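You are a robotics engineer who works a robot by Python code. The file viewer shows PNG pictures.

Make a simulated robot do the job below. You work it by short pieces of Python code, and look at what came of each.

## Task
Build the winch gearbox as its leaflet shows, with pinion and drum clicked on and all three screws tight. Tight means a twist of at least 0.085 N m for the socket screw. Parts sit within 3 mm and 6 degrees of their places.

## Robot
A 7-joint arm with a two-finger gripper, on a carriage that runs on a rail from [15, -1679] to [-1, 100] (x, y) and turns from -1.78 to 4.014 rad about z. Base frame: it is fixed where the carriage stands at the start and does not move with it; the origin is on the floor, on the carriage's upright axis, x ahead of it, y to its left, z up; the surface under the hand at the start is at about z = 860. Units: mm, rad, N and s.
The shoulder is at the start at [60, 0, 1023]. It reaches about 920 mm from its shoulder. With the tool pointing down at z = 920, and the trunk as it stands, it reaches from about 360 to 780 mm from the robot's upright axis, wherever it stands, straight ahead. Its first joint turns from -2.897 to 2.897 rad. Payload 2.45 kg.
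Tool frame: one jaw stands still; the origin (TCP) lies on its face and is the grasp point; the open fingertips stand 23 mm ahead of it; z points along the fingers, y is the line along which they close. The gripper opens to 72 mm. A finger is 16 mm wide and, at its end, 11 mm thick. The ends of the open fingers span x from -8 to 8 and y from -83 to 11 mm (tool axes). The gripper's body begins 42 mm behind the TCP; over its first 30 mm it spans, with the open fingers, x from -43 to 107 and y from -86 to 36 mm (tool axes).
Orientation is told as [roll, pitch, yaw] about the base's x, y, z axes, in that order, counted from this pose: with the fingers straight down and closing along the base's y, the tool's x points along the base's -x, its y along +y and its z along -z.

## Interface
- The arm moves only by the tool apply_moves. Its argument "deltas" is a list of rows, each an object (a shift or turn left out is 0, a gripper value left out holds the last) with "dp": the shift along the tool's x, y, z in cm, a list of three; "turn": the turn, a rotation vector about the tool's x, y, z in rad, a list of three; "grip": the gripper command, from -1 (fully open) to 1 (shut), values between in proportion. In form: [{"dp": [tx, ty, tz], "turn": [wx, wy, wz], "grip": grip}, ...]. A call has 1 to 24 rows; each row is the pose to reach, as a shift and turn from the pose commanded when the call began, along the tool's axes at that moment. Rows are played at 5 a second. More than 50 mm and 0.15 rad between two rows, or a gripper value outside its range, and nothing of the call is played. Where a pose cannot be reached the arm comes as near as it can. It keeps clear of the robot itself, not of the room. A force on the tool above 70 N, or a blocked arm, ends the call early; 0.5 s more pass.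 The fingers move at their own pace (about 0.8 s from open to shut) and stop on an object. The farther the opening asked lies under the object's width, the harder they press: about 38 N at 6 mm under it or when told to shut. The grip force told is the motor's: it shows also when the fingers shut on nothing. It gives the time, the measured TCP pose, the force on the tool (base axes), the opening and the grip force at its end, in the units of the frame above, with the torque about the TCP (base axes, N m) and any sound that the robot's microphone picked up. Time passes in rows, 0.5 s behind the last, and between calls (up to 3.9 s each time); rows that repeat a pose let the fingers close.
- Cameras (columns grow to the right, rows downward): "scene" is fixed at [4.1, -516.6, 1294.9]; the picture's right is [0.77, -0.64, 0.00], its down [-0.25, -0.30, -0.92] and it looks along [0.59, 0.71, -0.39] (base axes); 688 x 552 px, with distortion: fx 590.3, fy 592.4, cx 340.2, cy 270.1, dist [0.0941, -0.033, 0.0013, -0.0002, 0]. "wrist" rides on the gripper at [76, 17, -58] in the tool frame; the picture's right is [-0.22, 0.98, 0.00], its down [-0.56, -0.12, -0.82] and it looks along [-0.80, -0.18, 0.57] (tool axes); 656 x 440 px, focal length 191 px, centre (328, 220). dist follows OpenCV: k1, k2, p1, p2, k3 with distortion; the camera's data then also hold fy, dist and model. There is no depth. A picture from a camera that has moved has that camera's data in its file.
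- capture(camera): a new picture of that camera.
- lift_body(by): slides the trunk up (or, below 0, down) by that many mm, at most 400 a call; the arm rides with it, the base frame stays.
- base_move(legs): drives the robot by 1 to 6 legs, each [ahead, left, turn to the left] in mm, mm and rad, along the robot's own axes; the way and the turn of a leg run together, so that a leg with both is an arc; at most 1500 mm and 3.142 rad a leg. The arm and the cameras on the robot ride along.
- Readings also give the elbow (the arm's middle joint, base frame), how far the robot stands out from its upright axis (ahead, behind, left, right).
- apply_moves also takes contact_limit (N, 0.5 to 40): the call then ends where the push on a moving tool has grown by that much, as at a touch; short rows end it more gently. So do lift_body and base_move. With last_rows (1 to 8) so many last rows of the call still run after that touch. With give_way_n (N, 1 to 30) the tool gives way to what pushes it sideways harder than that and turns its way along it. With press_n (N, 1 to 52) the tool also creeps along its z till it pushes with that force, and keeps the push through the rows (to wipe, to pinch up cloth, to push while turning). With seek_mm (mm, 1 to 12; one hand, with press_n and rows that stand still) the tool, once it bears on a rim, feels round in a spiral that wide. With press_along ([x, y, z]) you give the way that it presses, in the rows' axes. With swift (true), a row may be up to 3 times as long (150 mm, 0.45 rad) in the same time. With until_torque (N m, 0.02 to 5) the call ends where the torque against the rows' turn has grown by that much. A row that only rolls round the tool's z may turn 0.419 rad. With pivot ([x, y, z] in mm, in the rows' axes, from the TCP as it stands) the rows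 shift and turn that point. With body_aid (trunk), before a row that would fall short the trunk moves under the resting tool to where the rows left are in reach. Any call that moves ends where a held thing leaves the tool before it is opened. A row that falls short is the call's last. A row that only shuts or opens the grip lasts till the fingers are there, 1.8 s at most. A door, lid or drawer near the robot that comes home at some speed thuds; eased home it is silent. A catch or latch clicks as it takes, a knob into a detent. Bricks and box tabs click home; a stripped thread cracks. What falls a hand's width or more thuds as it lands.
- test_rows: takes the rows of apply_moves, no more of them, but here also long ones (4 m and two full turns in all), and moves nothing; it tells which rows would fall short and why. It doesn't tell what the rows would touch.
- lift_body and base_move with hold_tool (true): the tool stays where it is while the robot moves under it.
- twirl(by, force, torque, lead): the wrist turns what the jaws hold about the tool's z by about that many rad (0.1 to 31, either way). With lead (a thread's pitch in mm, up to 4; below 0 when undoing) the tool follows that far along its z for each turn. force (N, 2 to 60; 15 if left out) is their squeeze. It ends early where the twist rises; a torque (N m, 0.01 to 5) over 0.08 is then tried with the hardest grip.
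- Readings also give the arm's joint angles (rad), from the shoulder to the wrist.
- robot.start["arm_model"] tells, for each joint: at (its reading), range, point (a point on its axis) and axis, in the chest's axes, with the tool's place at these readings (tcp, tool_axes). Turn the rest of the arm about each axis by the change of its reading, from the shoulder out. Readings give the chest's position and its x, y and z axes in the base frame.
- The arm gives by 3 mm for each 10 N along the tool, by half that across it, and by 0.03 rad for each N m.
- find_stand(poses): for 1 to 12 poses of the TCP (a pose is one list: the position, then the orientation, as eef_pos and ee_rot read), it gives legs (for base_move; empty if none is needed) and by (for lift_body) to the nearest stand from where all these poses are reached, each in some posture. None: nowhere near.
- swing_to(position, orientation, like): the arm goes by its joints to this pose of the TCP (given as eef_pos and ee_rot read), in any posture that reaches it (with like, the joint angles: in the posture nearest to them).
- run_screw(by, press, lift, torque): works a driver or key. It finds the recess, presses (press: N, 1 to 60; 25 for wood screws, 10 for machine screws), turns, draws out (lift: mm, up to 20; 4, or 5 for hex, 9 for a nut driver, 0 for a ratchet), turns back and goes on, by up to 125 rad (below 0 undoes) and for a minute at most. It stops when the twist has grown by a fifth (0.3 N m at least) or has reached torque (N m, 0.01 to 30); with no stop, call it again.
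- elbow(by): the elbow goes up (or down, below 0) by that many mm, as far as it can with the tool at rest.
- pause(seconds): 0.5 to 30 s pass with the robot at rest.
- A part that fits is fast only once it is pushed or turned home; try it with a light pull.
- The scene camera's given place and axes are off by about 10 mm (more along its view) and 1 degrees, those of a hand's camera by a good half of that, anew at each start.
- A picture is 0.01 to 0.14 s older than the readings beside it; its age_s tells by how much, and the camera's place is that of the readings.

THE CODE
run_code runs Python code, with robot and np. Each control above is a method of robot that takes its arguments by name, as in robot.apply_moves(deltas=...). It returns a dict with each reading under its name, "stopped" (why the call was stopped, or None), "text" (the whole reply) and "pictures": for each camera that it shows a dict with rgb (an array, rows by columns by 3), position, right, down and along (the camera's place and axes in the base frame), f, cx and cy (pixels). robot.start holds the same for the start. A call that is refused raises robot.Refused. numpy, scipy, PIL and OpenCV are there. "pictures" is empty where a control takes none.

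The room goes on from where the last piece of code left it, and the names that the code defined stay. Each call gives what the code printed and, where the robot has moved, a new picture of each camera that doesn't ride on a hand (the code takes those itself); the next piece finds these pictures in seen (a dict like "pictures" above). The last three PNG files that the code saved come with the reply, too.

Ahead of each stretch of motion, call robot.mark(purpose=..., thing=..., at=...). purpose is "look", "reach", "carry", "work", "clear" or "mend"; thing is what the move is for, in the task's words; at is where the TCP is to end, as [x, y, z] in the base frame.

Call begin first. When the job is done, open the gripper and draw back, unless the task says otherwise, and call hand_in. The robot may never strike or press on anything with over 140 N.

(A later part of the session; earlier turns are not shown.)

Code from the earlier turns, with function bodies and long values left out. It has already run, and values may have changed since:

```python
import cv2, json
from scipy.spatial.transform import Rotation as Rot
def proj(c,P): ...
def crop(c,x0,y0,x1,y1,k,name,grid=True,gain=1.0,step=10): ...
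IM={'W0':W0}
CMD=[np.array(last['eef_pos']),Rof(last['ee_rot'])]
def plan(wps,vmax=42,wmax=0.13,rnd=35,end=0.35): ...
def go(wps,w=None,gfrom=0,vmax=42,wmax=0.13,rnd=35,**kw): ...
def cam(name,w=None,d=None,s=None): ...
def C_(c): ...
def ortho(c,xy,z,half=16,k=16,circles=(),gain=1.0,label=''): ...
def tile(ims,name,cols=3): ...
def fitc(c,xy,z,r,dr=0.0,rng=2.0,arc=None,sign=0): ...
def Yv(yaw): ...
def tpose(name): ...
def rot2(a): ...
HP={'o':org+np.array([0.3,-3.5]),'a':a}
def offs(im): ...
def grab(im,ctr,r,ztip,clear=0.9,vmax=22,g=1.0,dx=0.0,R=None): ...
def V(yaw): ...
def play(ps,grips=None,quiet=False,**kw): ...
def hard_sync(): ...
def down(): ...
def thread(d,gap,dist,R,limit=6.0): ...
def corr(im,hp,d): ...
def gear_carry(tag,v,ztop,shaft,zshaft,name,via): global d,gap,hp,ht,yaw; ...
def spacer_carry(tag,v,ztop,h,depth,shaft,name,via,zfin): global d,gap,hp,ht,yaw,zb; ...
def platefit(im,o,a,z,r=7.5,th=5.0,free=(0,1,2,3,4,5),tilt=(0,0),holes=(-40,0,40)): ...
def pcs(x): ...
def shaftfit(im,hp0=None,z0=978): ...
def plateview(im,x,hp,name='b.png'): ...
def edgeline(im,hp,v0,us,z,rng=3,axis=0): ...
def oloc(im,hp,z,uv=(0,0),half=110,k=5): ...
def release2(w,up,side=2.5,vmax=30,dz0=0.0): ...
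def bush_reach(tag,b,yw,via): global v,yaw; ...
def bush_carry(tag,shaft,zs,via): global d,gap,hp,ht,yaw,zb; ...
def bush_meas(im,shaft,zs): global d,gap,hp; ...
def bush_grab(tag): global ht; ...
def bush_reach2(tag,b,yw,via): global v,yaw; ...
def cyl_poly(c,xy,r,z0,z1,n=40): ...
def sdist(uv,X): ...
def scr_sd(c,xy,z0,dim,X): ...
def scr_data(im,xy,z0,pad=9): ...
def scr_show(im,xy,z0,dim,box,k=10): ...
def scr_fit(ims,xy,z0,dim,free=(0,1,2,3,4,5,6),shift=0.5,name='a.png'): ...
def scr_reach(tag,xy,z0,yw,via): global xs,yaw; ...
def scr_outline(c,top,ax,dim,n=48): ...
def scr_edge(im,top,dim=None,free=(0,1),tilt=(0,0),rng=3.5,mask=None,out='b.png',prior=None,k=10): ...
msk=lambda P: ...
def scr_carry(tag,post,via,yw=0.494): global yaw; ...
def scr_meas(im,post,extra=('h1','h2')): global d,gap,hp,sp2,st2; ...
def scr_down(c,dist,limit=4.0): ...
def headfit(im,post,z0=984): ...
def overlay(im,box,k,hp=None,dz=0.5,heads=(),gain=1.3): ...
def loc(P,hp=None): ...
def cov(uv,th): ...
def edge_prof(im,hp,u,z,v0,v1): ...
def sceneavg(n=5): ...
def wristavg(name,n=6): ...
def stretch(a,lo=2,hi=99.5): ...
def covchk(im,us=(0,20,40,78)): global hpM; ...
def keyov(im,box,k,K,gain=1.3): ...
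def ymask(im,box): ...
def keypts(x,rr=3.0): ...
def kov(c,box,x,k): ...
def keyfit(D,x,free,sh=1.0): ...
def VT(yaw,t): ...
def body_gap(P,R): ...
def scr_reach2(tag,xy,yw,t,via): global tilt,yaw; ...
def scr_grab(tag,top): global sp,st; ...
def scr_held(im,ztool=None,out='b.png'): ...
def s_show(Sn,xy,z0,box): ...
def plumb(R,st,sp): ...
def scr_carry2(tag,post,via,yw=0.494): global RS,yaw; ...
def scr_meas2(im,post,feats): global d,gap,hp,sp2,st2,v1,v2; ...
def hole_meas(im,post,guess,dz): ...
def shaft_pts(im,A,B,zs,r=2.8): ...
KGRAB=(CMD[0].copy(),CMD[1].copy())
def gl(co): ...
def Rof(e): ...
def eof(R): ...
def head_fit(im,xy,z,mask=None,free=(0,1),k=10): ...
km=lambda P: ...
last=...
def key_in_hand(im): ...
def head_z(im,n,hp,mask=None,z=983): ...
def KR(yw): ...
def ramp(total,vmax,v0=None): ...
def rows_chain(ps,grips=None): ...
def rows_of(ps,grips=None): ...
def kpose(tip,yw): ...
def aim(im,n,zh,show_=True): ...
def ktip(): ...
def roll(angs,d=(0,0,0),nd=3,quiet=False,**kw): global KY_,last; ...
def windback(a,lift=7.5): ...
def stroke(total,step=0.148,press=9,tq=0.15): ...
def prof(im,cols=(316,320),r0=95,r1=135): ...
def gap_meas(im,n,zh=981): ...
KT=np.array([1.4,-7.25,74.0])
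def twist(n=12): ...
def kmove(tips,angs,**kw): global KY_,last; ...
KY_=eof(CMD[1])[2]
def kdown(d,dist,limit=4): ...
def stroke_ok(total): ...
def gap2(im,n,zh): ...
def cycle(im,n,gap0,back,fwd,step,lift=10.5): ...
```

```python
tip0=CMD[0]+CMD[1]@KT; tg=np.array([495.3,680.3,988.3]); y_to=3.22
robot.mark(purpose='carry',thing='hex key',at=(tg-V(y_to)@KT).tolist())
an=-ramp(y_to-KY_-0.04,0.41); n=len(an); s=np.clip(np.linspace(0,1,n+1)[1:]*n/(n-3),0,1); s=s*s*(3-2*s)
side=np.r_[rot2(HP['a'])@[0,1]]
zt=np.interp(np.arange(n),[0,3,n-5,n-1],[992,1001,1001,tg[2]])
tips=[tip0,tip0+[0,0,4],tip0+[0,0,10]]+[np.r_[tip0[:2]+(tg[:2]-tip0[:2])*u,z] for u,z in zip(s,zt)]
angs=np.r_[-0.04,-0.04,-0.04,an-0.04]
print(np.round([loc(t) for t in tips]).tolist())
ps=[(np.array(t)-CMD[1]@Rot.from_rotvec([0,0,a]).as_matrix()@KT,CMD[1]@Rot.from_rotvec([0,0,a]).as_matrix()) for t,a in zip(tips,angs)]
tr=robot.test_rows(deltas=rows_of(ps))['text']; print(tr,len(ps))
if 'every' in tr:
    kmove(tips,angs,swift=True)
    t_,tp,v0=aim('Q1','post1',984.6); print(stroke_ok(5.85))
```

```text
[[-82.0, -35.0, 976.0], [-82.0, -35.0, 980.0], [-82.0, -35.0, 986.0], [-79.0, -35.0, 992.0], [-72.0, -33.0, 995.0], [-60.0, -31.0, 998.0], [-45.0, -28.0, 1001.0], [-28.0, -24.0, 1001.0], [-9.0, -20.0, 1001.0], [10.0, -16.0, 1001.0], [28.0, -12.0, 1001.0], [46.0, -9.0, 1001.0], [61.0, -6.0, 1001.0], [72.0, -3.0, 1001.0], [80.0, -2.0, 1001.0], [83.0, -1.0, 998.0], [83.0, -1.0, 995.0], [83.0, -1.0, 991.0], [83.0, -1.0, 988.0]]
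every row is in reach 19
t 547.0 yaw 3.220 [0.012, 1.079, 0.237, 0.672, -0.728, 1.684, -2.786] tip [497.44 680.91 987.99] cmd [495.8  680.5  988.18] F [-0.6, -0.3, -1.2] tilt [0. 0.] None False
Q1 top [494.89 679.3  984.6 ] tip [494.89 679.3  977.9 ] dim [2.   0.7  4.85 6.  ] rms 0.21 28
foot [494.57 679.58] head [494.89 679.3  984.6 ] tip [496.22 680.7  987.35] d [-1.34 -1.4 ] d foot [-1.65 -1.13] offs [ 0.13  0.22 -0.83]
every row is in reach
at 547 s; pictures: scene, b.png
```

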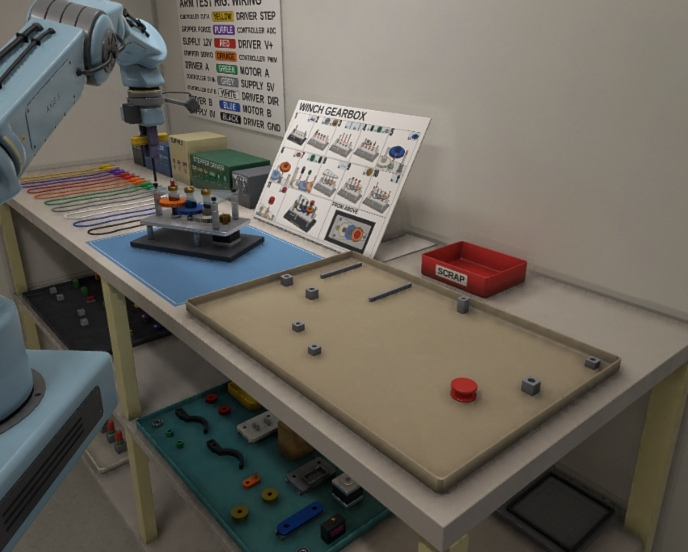

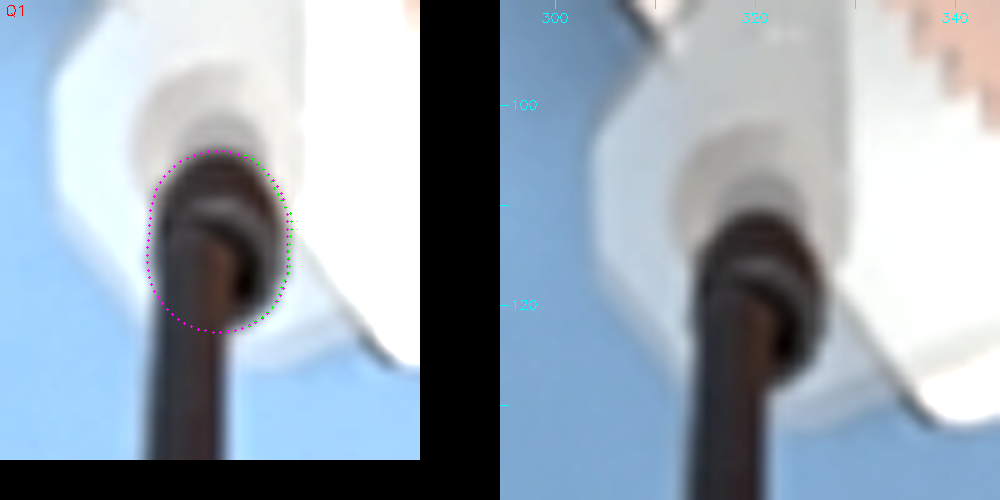

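```python
robot.mark(purpose='work',thing='screw',at=[CMD[0][0],CMD[0][1],1051])
kdown((-1.3,-1.2),7.5)
stroke(5.85,0.148)
wristavg('Q1e',3); gap2('Q1e','post1',983.6); crop(IM['Q1e'],295,95,345,145,12,'b.png',gain=1.8)
```

```text
down: tip [495.5  680.39 982.6 ] F [0.6, 0.4, 0.1] stopped in row 5: the force on the tool 
t 553.5 turned 2.96 yaw 0.260 j3 -0.25 j7 0.01 tip [493.98 680.43 980.68] cmd [494.74 679.64 978.09] F [0.7 0.5 8.7] twist -0.005 w 14.7 | None
t 557.9 turned 2.89 yaw -2.630 j3 -0.76 j7 2.70 tip [495.66 680.15 979.52] cmd [494.84 679.72 976.71] F [-0.1 -0.3  9.3] twist -0.011 w 14.7 | None
Q1e top [495.74 680.15 983.6 ] tip [495.74 680.15 976.9 ] dim [2.   0.7  4.85 6.  ] rms 0.17 55
   Q1e foot [495.51 680.21] gap 3.49
   Q1e top [495.44 679.78] gap 3.20
   key depth 3.6
at 558 s; pictures: scene, b.png
```

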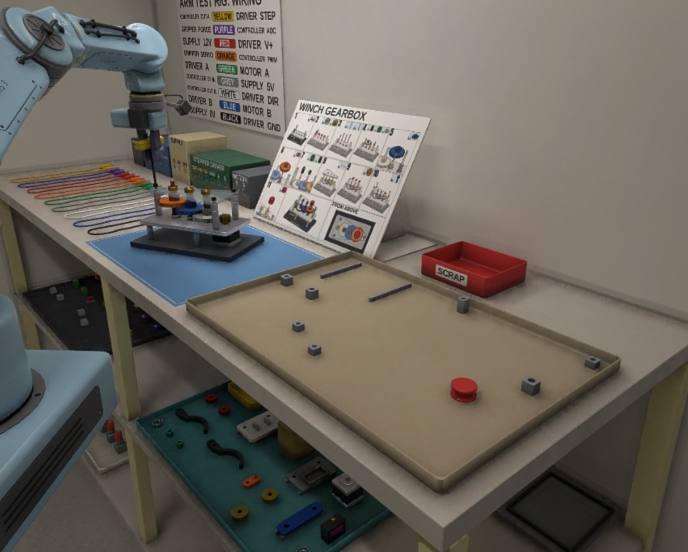

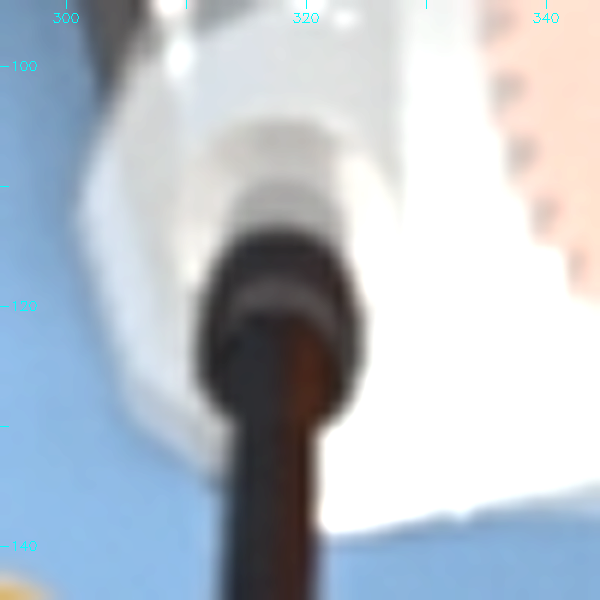

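```python
B=2*np.pi*5/6+0.05
a=cycle('Q2','post1',3.4,B,5.3,0.148)
if not last['stopped']: cycle('Q3','post1',2.55,B,5.3,0.148)
```

```text
t 561.5 turned -5.29 yaw 2.656 j3 0.16 j7 -2.23 tip [496.92 679.92 985.4 ] cmd [495.3  679.78 985.94] F [-0.5  1.1  0. ] twist -0.008 w 14.7 | None
Q2 top [496.21 680.19 983.2 ] tip [496.21 680.19 976.5 ] dim [2.   0.7  4.85 6.  ] rms 0.12 40
foot [495.94 682.7 ] head [496.21 680.19 983.2 ] tip [495.33 679.86 985.52] d [0.88 0.34] d foot [0.61 2.85] offs [ 0.05  0.21 -0.41]
Traceback (most recent call last):
  File "code180", line 2, in <module>
    a=cycle('Q2','post1',3.4,B,5.3,0.148)
  File "code173", line 4, in cycle
    dd=(t_[:2]+v0[:2])/2-tp[:2]; assert np.linalg.norm(t_[:2]-v0[:2])<1.2 and np.linalg.norm(dd)<2.5
                                        ^^^^^^^^^^^^^^^^^^^^^^^^^^^^^^^^^^^^^^^^^^^^^^^^^^^^^^^^^^^^
AssertionError
at 562 s; pictures: scene, b.png
```

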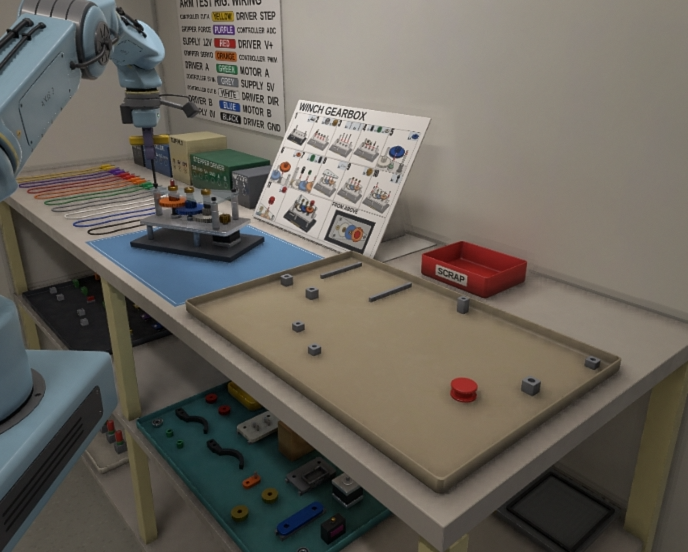

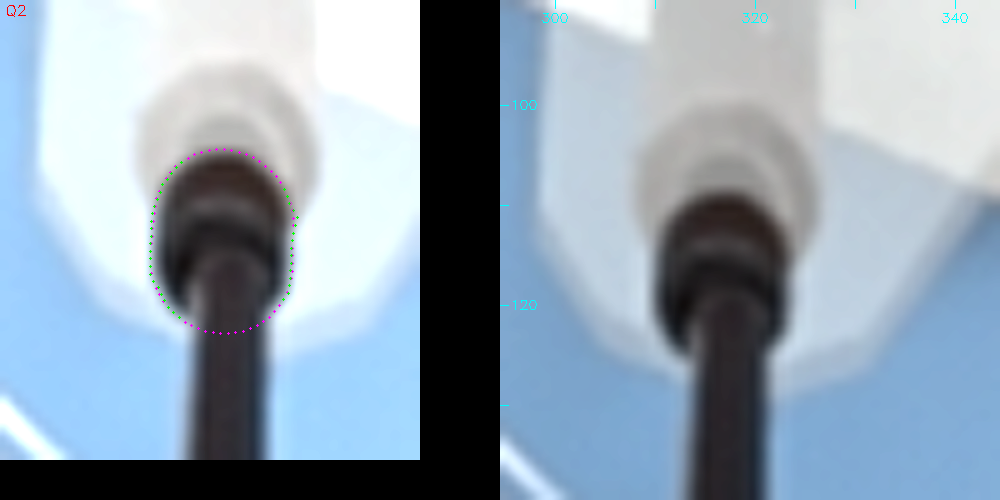

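```python
def aim2(im,q,zh,new=True):
    if new: wristavg(im,3)
    p,R=tpose(im); tp=p+R@KT; c=cam(im); o=np.array(c['position']); col=proj(c,np.array([tp]))[0]
    v1=fitc(im,q,968.6,6.7,rng=2.2,arc=(np.pi,1.8))
    t_,_,_,a=scr_edge(im,(*v1[:2],zh),dim=np.array([2.0,0.7,4.85,6.0]),free=(0,1),mask=lambda P:(np.abs(P[:,0]-col[0])>5)|((P[:,1]<col[1]-6)&(zh<982.8)),rng=2.5,out=None)
    dv=v1[:2]-o[:2]; zz=o[2]+(zh-o[2])*(dv@dv)/((t_[:2]-o[:2])@dv); d_=R.T@(t_-o); ot=R.T@(o-p)
    print('   post',v1[:2],'head',t_[:2],'tip',tp,'gap %.2f'%(zz-979.7),'key depth %.1f'%(KT[2]-(ot+d_*(1.6-ot[0])/d_[0])[2]),'offs',offs(im))
    tile([a,crop(IM[im],295,90,345,140,10,None,gain=1.6)],'b.png'); return t_,tp,v1
def cycle2(im,q,gap0,back,fwd,step):
    if back: windback(back,lift=10.5)
    t_,tp,v1=aim2(im,q,979.8+gap0,new=bool(back))
    dd=(t_[:2]+v1[:2])/2-tp[:2]; assert np.linalg.norm(t_[:2]-v1[:2])<1.2 and np.linalg.norm(dd)<2.5
    kdown(dd*0.8+0.45*offs(im)[:2],(CMD[0]+CMD[1]@KT)[2]-(979.8+gap0-3.6))
    a=stroke(fwd,step); aim2(im+'e',q,979.8+gap0-a/6.28); return a
q1=np.array([495.5,680.1])
cycle2('Q2',q1,3.4,0,5.3,0.148)
if not last['stopped']: cycle2('Q3',q1,2.55,B,5.3,0.148)
```

```text
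Q2 top [496.21 680.19 983.2 ] tip [496.21 680.19 976.5 ] dim [2.   0.7  4.85 6.  ] rms 0.12 40
   post [496.08 680.28] head [496.21 680.19] tip [495.33 679.86 985.52] gap 3.20 key depth -3.2 offs [ 0.05  0.21 -0.41]
down: tip [495.04 680.72 981.65] F [-0.7, -1.0, -0.8] stopped in row 5: the force on the tool 
t 567.1 turned 2.66 yaw -0.008 j3 -0.29 j7 0.25 tip [495.86 679.77 980.06] cmd [495.77 680.43 977.69] F [-0.2 -1.1  7.7] twist -0.010 w 14.7 | None
t 571.1 turned 2.64 yaw -2.644 j3 -0.75 j7 2.72 tip [496.48 680.03 979.28] cmd [495.74 680.27 976.69] F [ 0.1 -1.1  8.7] twist -0.002 w 14.7 | None
Q2e top [495.3  680.   982.36] tip [495.3  680.   975.66] dim [2.   0.7  4.85 6.  ] rms 0.14 56
   post [489.13 680.05] head [495.3 680. ] tip [495.6  679.84 979.47] gap -8.49 key depth 3.6 offs [-0.13 -0.29  2.79]
t 574.8 turned -5.29 yaw 2.642 j3 0.16 j7 -2.20 tip [495.72 679.87 984.93] cmd [495.7  680.17 985.58] F [ 0.1  0.2 -1.2] twist 0.010 w 14.7 | None
Q3 top [495.16 680.16 982.35] tip [495.16 680.16 975.65] dim [2.   0.7  4.85 6.  ] rms 0.12 55
   post [495.18 680.32] head [495.16 680.16] tip [495.24 680.39 985.09] gap 2.43 key depth -2.4 offs [-0.85  0.04 -0.53]
down: tip [494.35 681.17 981.73] F [-0.3, 0.4, -1.7] stopped in row 5: the force on the tool 
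t 580.3 turned 2.66 yaw -0.022 j3 -0.29 j7 0.28 tip [495.57 679.94 979.31] cmd [494.91 680.36 976.46] F [1.  1.1 9.8] twist 0.005 w 14.7 | None
t 584.3 turned 2.64 yaw -2.658 j3 -0.76 j7 2.73 tip [495.61 680.67 979.56] cmd [495.06 680.53 976.38] F [ 0.1 -2.2 10.4] twist 0.016 w 14.7 | None
Q3e top [494.38 680.76 981.51] tip [494.38 680.76 974.81] dim [2.   0.7  4.85 6.  ] rms 0.13 55
   post [494.7  680.25] head [494.38 680.76] tip [494.74 680.7  978.77] gap 2.24 key depth 3.7 offs [-0.34 -0.38  2.33]
at 584 s; pictures: scene, b.png
```

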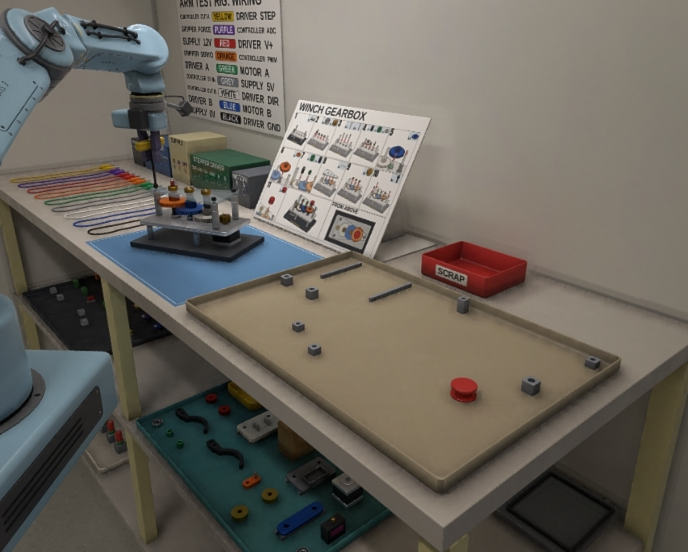

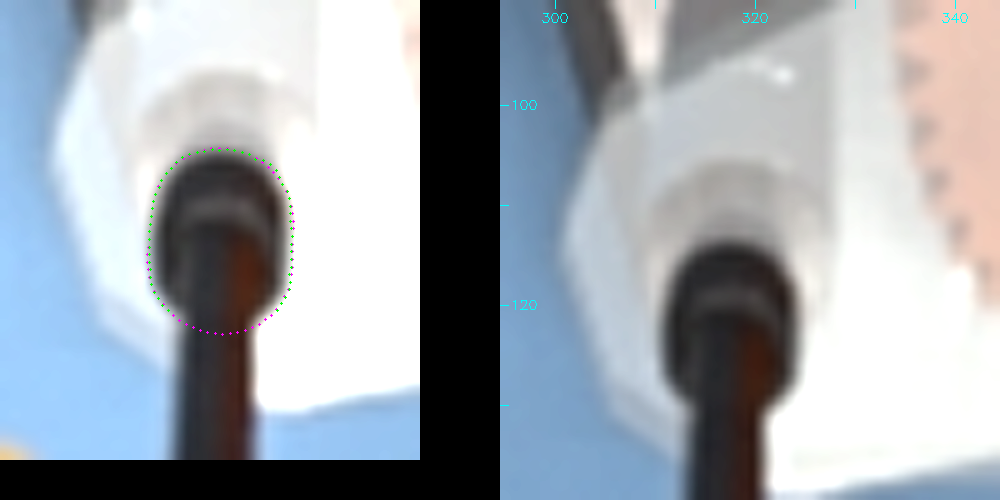

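```python
cycle2('Q4',q1,1.65,B,5.3,0.135)
if not last['stopped']: cycle2('Q5',q1,0.8,B,5.3,0.111)
```

```text
t 588.0 turned -5.29 yaw 2.628 j3 0.16 j7 -2.20 tip [496.35 681.46 985.11] cmd [495.35 680.72 985.63] F [-0.5  0.  -0.4] twist 0.007 w 14.7 | None
Q4 top [495.34 680.46 981.45] tip [495.34 680.46 974.75] dim [2.   0.7  4.85 6.  ] rms 0.18 49
   post [495.26 680.58] head [495.34 680.46] tip [495.83 681.96 984.42] gap 1.47 key depth -3.2 offs [ 0.38  1.12 -1.23]
down: tip [495.24 679.07 978.21] F [0.8, 0.1, 0.0] stopped in row 5: the force on the tool 
t 594.1 turned 2.70 yaw -0.072 j3 -0.30 j7 0.33 tip [495.7  679.65 978.24] cmd [495.13 679.77 975.72] F [-0.1  0.6  8.6] twist 0.022 w 14.7 | None
t 598.6 turned 2.60 yaw -2.672 j3 -0.77 j7 2.74 tip [495.11 680.19 977.05] cmd [495.11 679.86 975.02] F [0.7 0.  6.6] twist -0.015 w 14.7 | None
Q4e top [494.44 680.19 980.61] tip [494.44 680.19 973.91] dim [2.   0.7  4.85 6.  ] rms 0.15 56
   post [494.61 679.78] head [494.44 680.19] tip [494.59 680.26 977.5 ] gap 1.11 key depth 3.8 offs [-0.65 -0.09  2.44]
t 602.4 turned -5.29 yaw 2.614 j3 0.16 j7 -2.18 tip [496.48 679.07 984.62] cmd [495.4  679.66 984.87] F [-0.7 -0.5 -0.3] twist -0.001 w 14.7 | None
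Q5 top [494.4 680.5 980.6] tip [494.4 680.5 973.9] dim [2.   0.7  4.85 6.  ] rms 0.11 54
   post [494.35 680.58] head [494.4 680.5] tip [495.02 679.44 984.53] gap 0.73 key depth -1.4 offs [-0.5  -0.29 -0.36]
down: tip [495.78 680.31 978.22] F [1.9, -2.1, 0.3] stopped in row 5: the force on the tool 
t 609.6 turned 2.66 yaw -0.050 j3 -0.29 j7 0.30 tip [496.16 679.37 976.76] cmd [494.74 680.41 974.07] F [ 2.7 -2.3  9.1] twist 0.008 w 14.7 | None
t 613.4 turned 1.62 yaw -1.672 j3 -0.57 j7 1.82 tip [495.87 679.89 977.66] cmd [495.15 680.07 977.7 ] F [ 0.6 -1.5 -0.2] twist 0.001 w 14.7 | stopped in row 16: the torque grew by the amount asked; the commanded pose is now the measured one
Q5e top [494.5  679.42 979.92] tip [494.5  679.42 973.22] dim [2.   0.7  4.85 6.  ] rms 0.17 55
   post [494.47 679.57] head [494.5  679.42] tip [494.68 679.89 977.52] gap 0.45 key depth 3.7 offs [-0.86  0.09 -0.13]
at 613 s; pictures: scene, b.png
```

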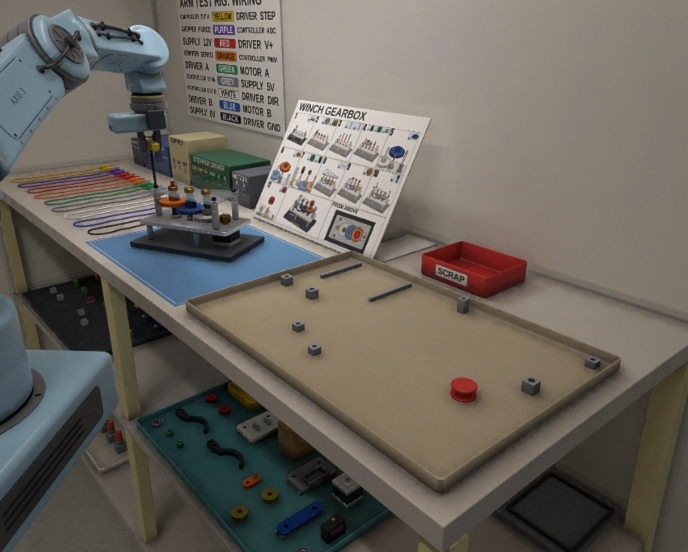

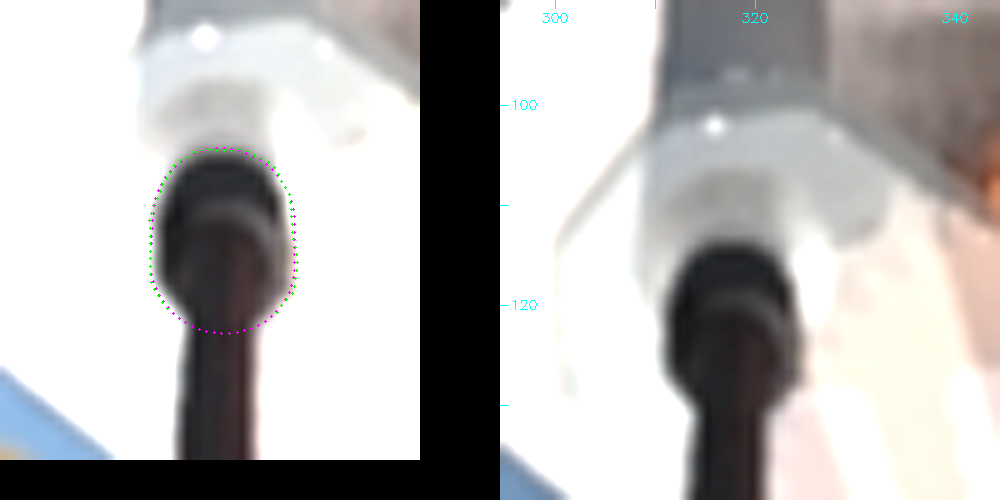

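```python
hard_sync()
roll([0.025,0.045,0.045,0.045]); print(last['torque'],last['contact_force'],last['ee_rot'])
```

```text
t 614.3 turned 0.04 yaw -1.717 j3 -0.57 j7 1.87 tip [496.14 681.1  976.95] cmd [495.94 680.26 977.43] F [1.8 0.3 0. ] twist 0.216 w 14.7 | None
[0.01, 0.07, 0.21] [1.8, 0.3, 0.0] [0.007, 0.001, -1.711]
at 614 s; pictures: scene
```

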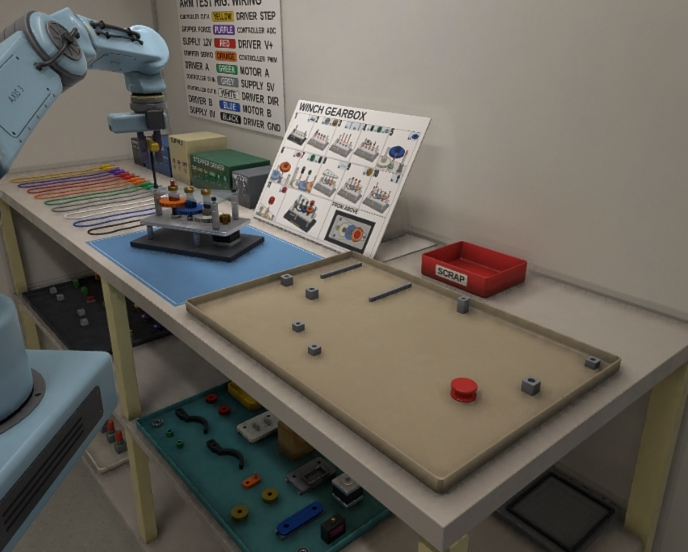

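```python
robot.mark(purpose='carry',thing='hex key',at=KGRAB[0].tolist())
tip0=CMD[0]+CMD[1]@KT; Rb=CMD[1]@Rot.from_rotvec([0,0,-0.04]).as_matrix()
KAX=np.array([0.010,0,1.0]); KAX/=np.linalg.norm(KAX); RK=KR(1.583)
ps=[(tip0-Rb@KT,Rb),(tip0+[0,0,4]-Rb@KT,Rb),(tip0+[0,0,12]-Rb@KT,Rb)]
old=[CMD[0].copy(),CMD[1].copy()]; CMD[0],CMD[1]=ps[-1]
tg=np.array([708.2,28.3,887.5+8])
wp=[kpose(tip0+[-2,-4,27],KY_+0.15),kpose([555,470,1006],-0.45),kpose([660,170,975],1.0),(tg+[0,2,32]-RK@KT,RK),(tg-RK@KT,RK)]
ps+=plan(wp,vmax=46,wmax=0.145,rnd=18); CMD[0],CMD[1]=old
print(len(ps),np.round([loc(p_+R_@KT) for p_,R_ in ps[:12]]).tolist())
play(ps); KY_=1.583
wristavg('R1',4); crop(IM['R1'],290,90,350,150,12,'c.png',gain=1.5)
p,R=tpose('R1'); tp=p+R@KT; vh=fitc('R1',tg,887.5,3.1,dr=0.3,rng=3,sign=1,arc=(np.pi,2.0)); print('hole',vh,'tip',tp,'offs',offs('R1'))
tile([ortho('R1',vh,887.5,14,22,[vh,(*tp[:2],2.8,tp[2])],gain=1.4)],'b.png')
```

```text
28 [[83.0, -1.0, 977.0], [83.0, -1.0, 981.0], [83.0, -1.0, 989.0], [81.0, 1.0, 999.0], [64.0, 6.0, 1005.0], [37.0, 12.0, 1005.0], [10.0, 17.0, 1005.0], [-17.0, 23.0, 1005.0], [-44.0, 28.0, 1005.0], [-71.0, 34.0, 1006.0], [-98.0, 39.0, 1006.0], [-125.0, 44.0, 1006.0]]
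time=620.9  eef_pos=[699.9, 29.1, 967.8]  ee_rot=[-0.006, -0.014, 1.578]  contact_force=[-0.5, -0.3, -0.6]  torque=[0.03, 0.04, 0.03]  width=14.7  grip_force=37.4 | stopped: None
   aim [700.94  28.87 969.51] meas-aim [-1.04  0.23 -1.71] cmd [700.31  28.86 968.68] rot mrad [ -0.78 -11.25]
hole [707.86  28.23   2.61] tip [707.34  28.83 893.18] offs [-0.68  0.34 -1.53]
at 621 s; pictures: scene, c.png, b.png
```

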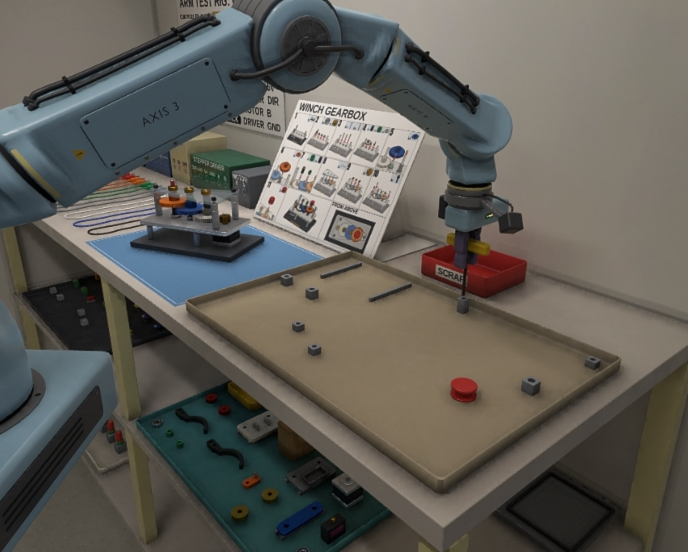

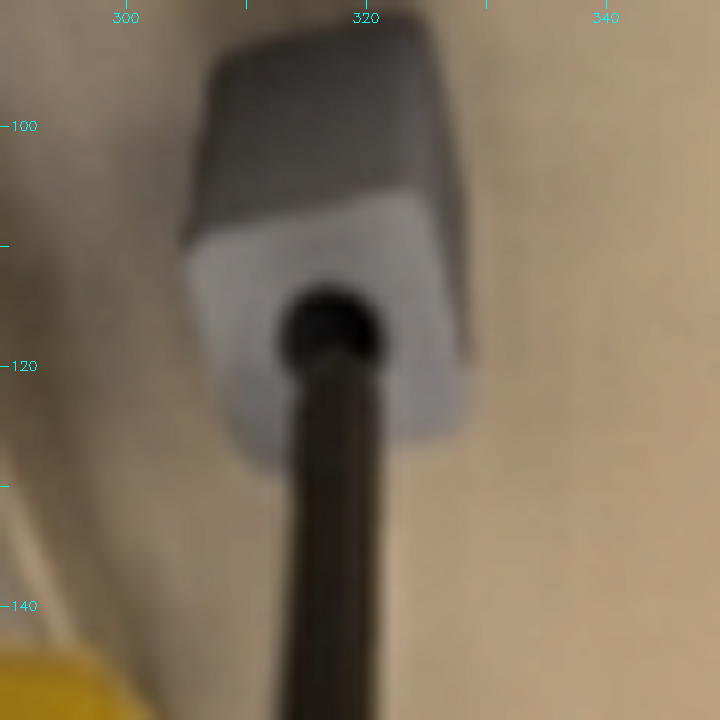

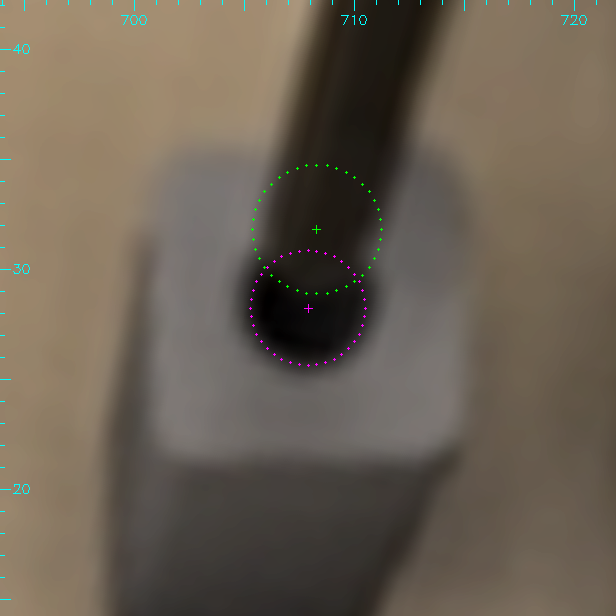

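```python
thread((0.1,-0.25),7.0,29.0,RK,limit=3.5); print('tip',ktip())
wristavg('R2',3); crop(IM['R2'],290,90,350,160,12,'c.png',gain=1.5)
```

```text
time=623.4  eef_pos=[701.8, 28.6, 939.0]  ee_rot=[0.001, -0.011, 1.58]  contact_force=[0.2, -0.1, -0.3]  torque=[-0.07, -0.03, 0.0]  width=14.7  grip_force=37.7 | stopped: None
   aim [700.41  28.61 939.68] meas-aim [ 1.39 -0.01 -0.68] cmd [700.69  28.64 939.45] rot mrad [  0.07 -10.26]
tip [708.98  28.08 864.98]
at 623 s; pictures: scene, c.png
```

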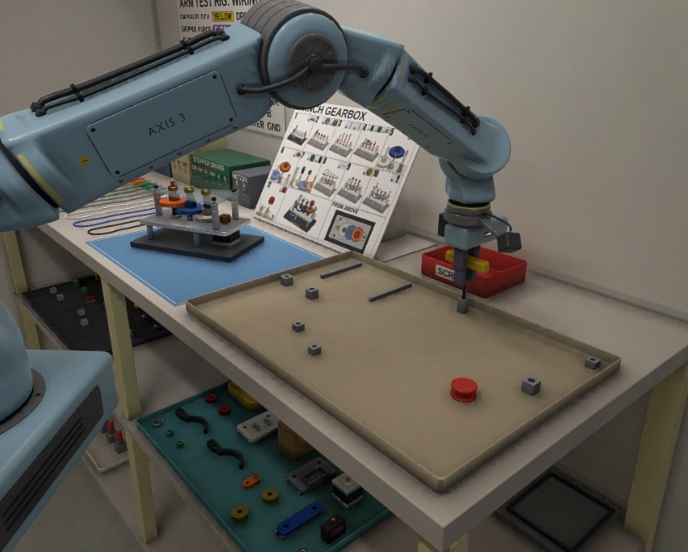

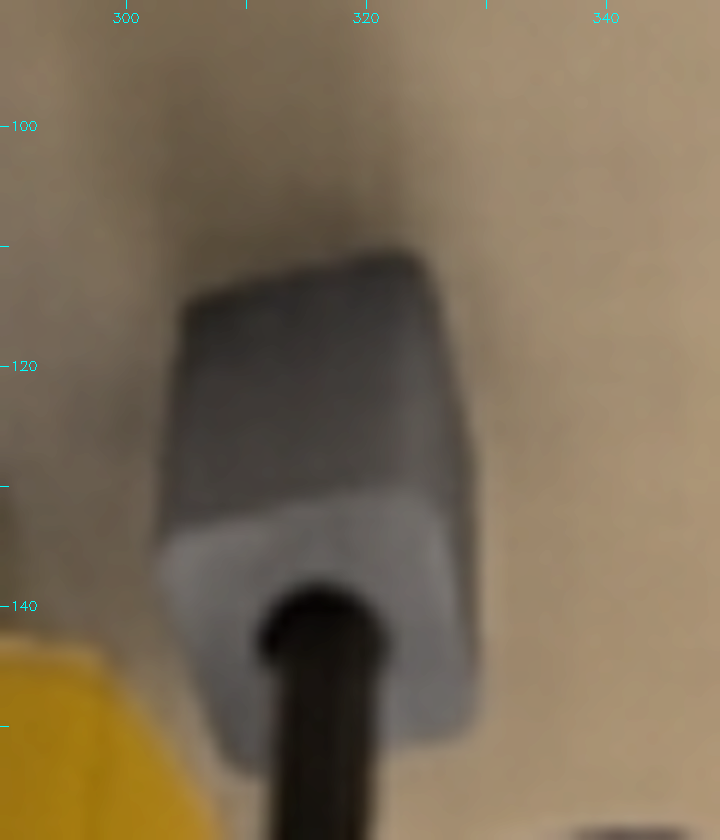

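```python
Sn=sceneavg(8); vis=[]
for n in IM:
    c=cam(n); P=np.array([525.8,-122.8,873.]); q=proj(c,P[None])[0]; dep=(P-c['position'])@np.array(c['along'])
    if dep>0 and 15<q[0]<640 and 15<q[1]<290: vis.append((round(np.linalg.norm(P-c['position'])),n,q.round()))
vis.sort(key=lambda a:a[0]); print(vis[:10])
def drum_ov(im,xy,r,z0,z1,k=None):
    c=C_(im); uv=cyl_poly(c,xy,r,z0,z1); b=np.r_[np.maximum(uv.min(0)-8,0),uv.max(0)+8].astype(int); k=k or int(480/max(b[2]-b[0],b[3]-b[1])); a=crop(c,*b,k,None,gain=1.4,grid=False)
    for p_ in uv: cv2.circle(a,tuple(((p_-b[:2]+.5)*k).astype(int)),1,(0,255,255),-1)
    return a
tile([drum_ov(i,(525.8,-122.8),16,865,879.4) for i in [Sn]+[v_[1] for v_ in vis[:5]]],'b.png',3)
```

```text
[(147, 'ORb', array([100., 145.])), (150, 'K2b', array([387., 228.])), (166, 'ORa', array([135., 116.])), (169, 'K2a', array([379., 189.])), (219, 'K1a', array([ 28., 130.])), (225, 'G1b', array([133., 244.])), (238, 'G1a', array([148., 214.])), (253, 'Pb', array([390., 283.])), (259, 'Pa', array([410., 250.])), (268, 'G2b', array([267., 286.]))]
at 623 s; pictures: b.png
```

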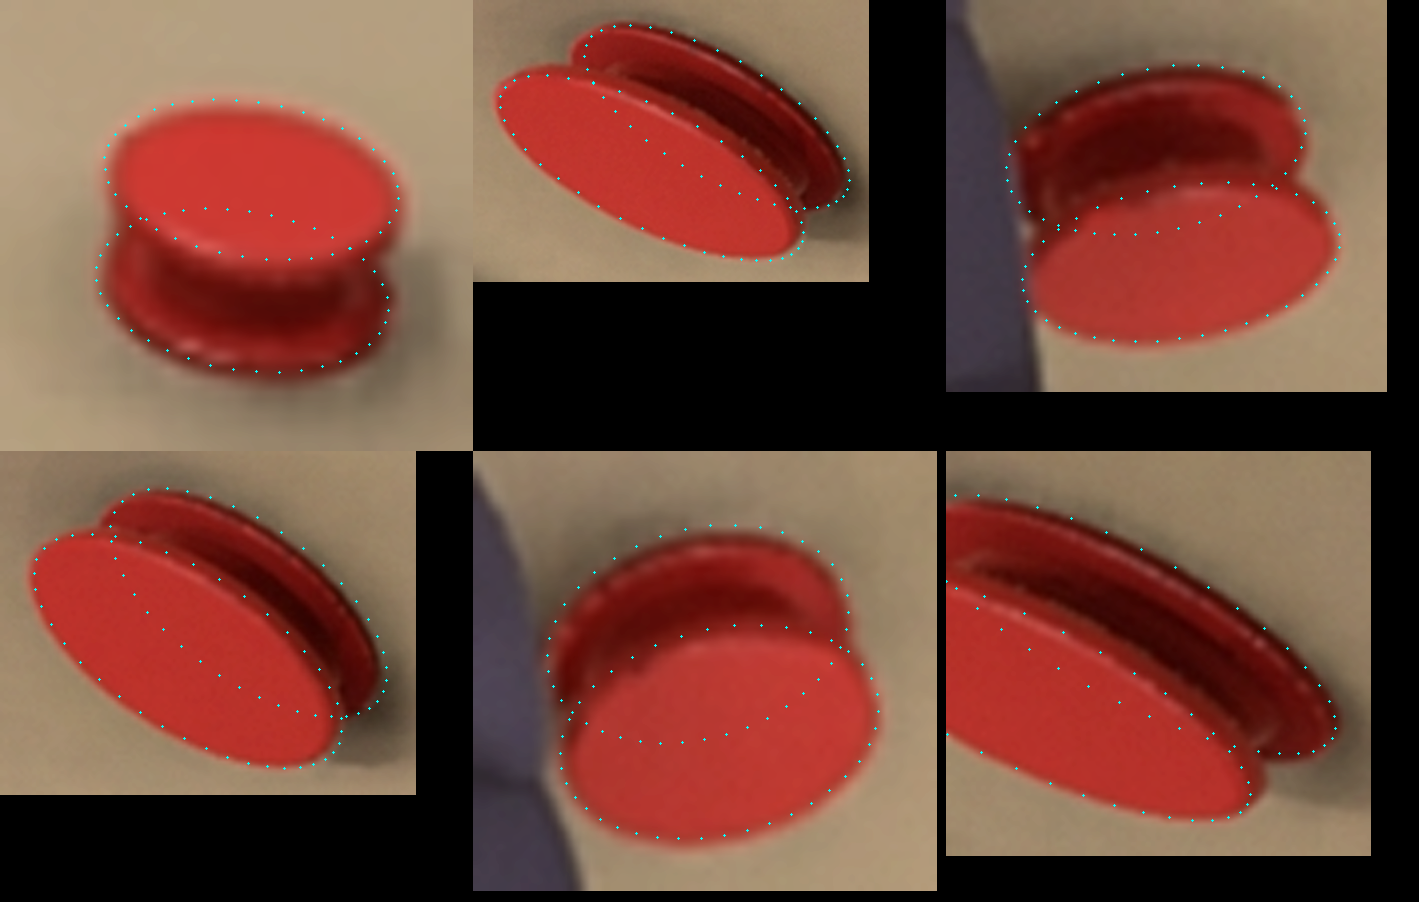

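```python
robot.mark(purpose='clear',thing='hex key',at=(CMD[0]+[-3,0,62]).tolist())
release2(28,60,side=3.5,vmax=30)
wristavg('R3',2)
yaw=0.494; T=np.r_[525.9,-122.8,0]+Yv(yaw)*20; T[2]=879.3+12+23
robot.mark(purpose='reach',thing='drum',at=[T[0],T[1],889])
go([([650,-12,1003],V(1.3)),([T[0]+8,T[1]+6,962],V(yaw+0.03)),(T,V(yaw))],w=43,gfrom=0.1,vmax=44,wmax=0.145,rnd=30)
wristavg('D1',3); crop(IM['D1'],0,0,656,440,2,'a.png',step=20)
vd=fitc('D1',(525.9,-122.8),879.3,15.8,dr=0.4,rng=3,arc=(0,1.9)); vb=fitc('D1',vd,865.2,16,rng=2,arc=(np.pi,1.2)); print(vd,vb,offs('D1'))
tile([ortho('D1',vd,879.3,28,10,[vd,(*vb,865.2)],gain=1.3),crop(IM['R3'],240,60,380,220,3,None)],'b.png')
```

```text
time=625.9  eef_pos=[696.9, 27.8, 998.3]  ee_rot=[-0.001, -0.011, 1.58]  contact_force=[-0.5, 0.1, 0.4]  torque=[0.03, 0.01, 0.01]  width=27.5  grip_force=0.1 | stopped: None
   aim [697.19  28.6  999.45] meas-aim [-0.29 -0.8  -1.15] cmd [697.03  28.44 999.19] rot mrad [ -0.03 -10.54]
time=628.3  eef_pos=[517.2, -103.8, 911.9]  ee_rot=[0.006, -0.002, 0.492]  contact_force=[-1.3, 0.6, -0.2]  torque=[0.0, -0.02, -0.02]  width=42.8  grip_force=0.1 | stopped: None
   aim [ 516.42 -105.19  914.3 ] meas-aim [ 0.78  1.39 -2.4 ] cmd [ 516.53 -104.9   913.57] rot mrad [ 0.75 -0.61]
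[ 525.31 -122.34   15.82] [ 525.31 -122.36   16.  ] [ 0.32  1.04 -2.08]
at 628 s; pictures: scene, a.png, b.png
```

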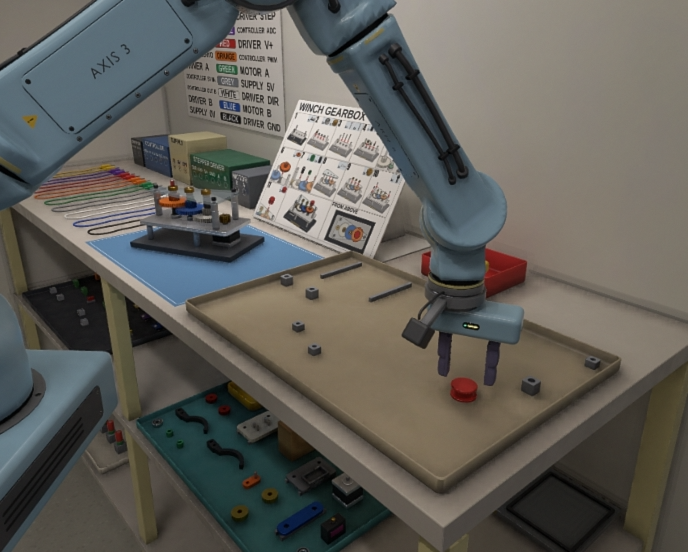

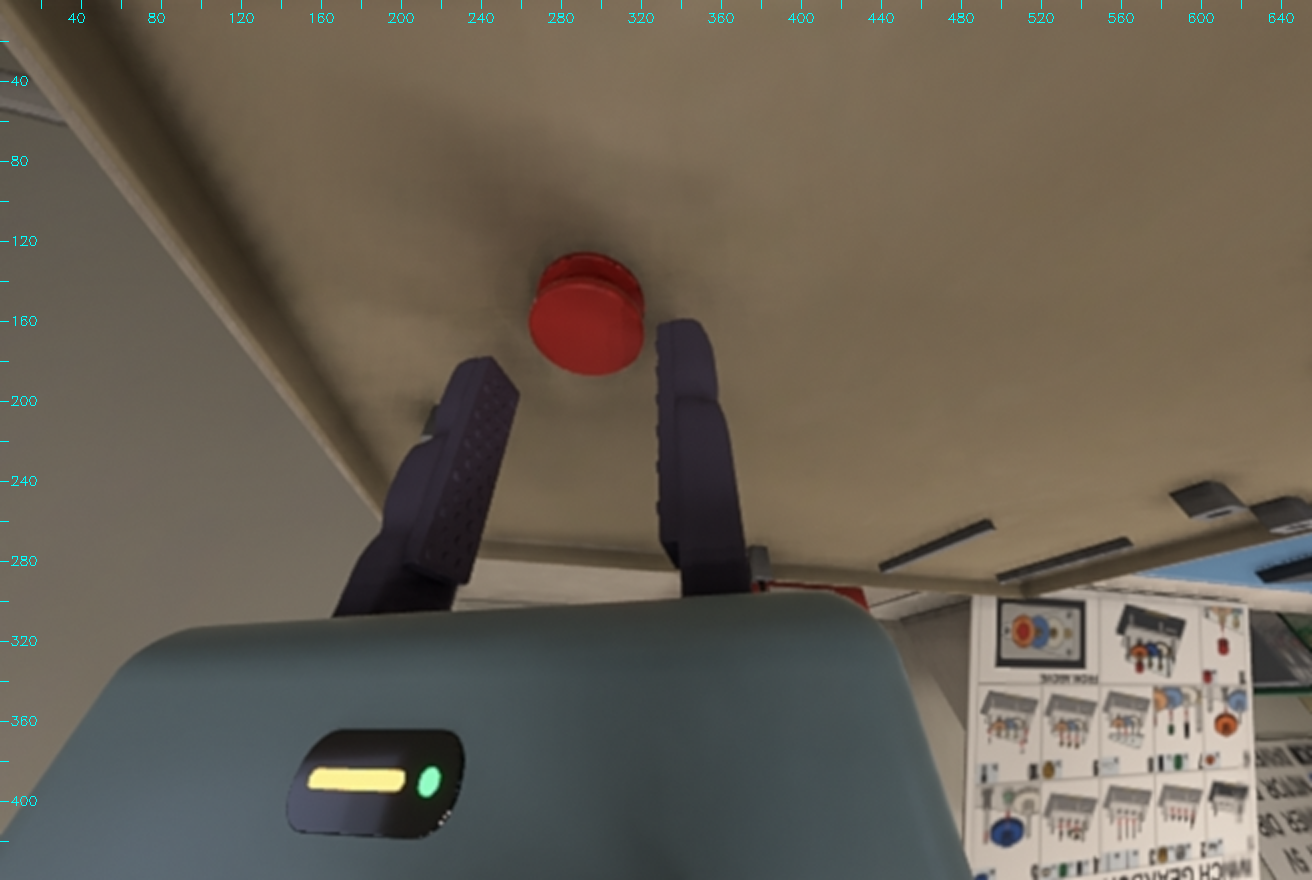

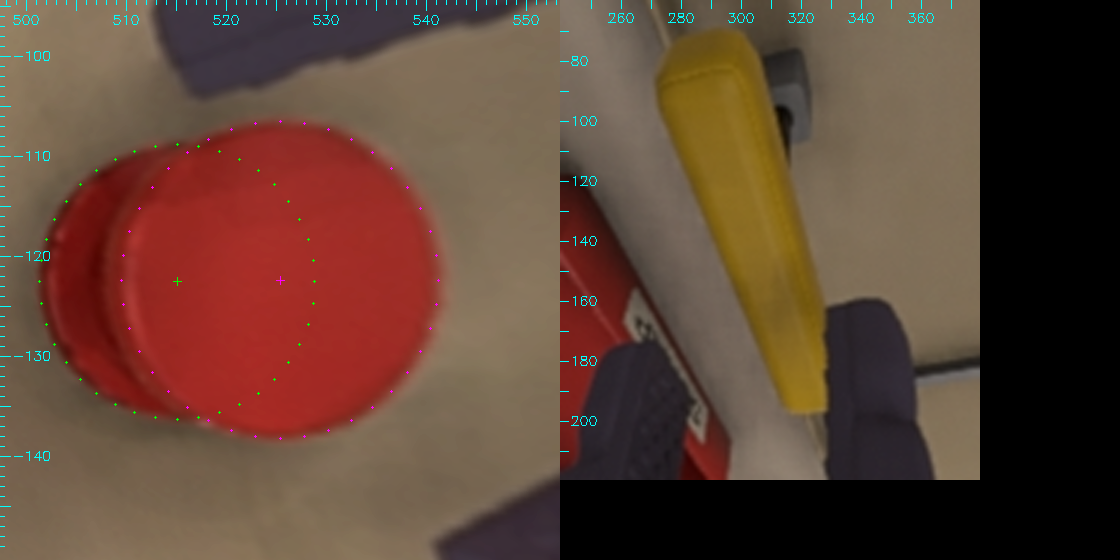

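```python
grab('D1',vd,15.8,865.6,clear=1.6,R=V(yaw),vmax=14)
wristavg('D2',3); p,R=tpose('D2'); print(p,offs('D2'))
def drum_fit(im,zt):
    p,R=tpose(im); g=p+R@np.array([0,-15.3,zt]); 
    a=fitc(im,g,g[2],15.85,rng=2,arc=(0,0.75)); b=fitc(im,g,g[2]-14.1,16,rng=2,arc=(np.pi,0.9)); c_=fitc(im,g,g[2]-2,16,rng=2,arc=(np.pi,0.9))
    for v_,z in ((a,g[2]),(c_,g[2]-2),(b,g[2]-14.1)): print('  tool',R.T@(np.r_[v_[:2],z]-p),'base',v_[:2])
    return a,b,ortho(im,a,g[2],30,11,[a,(*b,g[2]-14.1),(*c_,g[2]-2)],gain=1.3)
a,b,im_=drum_fit('D2',p[2]-879.3); tile([im_,crop(IM['D2'],235,130,365,250,5,None,gain=1.3)],'b.png')
```

```text
time=629.8  eef_pos=[518.5, -108.9, 890.6]  ee_rot=[0.006, -0.002, 0.494]  contact_force=[0.4, -0.6, -0.2]  torque=[-0.01, 0.02, 0.03]  width=30.4  grip_force=37.8 | stopped: None
   > mean force: [0.09, -0.63, 0.18]
   aim [ 517.35 -109.19  890.68] meas-aim [ 1.15  0.29 -0.08] cmd [ 517.56 -109.12  890.54] rot mrad [ 0.36 -0.18]
[ 517.54 -108.38  890.46] [-0.01  0.74 -0.08]
  tool [ -3.27 -16.54  11.16] base [ 528.28 -121.32]
  tool [ -1.24 -15.93  13.16] base [ 526.2  -121.74]
  tool [ -1.27 -15.95  25.26] base [ 526.25 -121.68]
at 630 s; pictures: scene, b.png
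```

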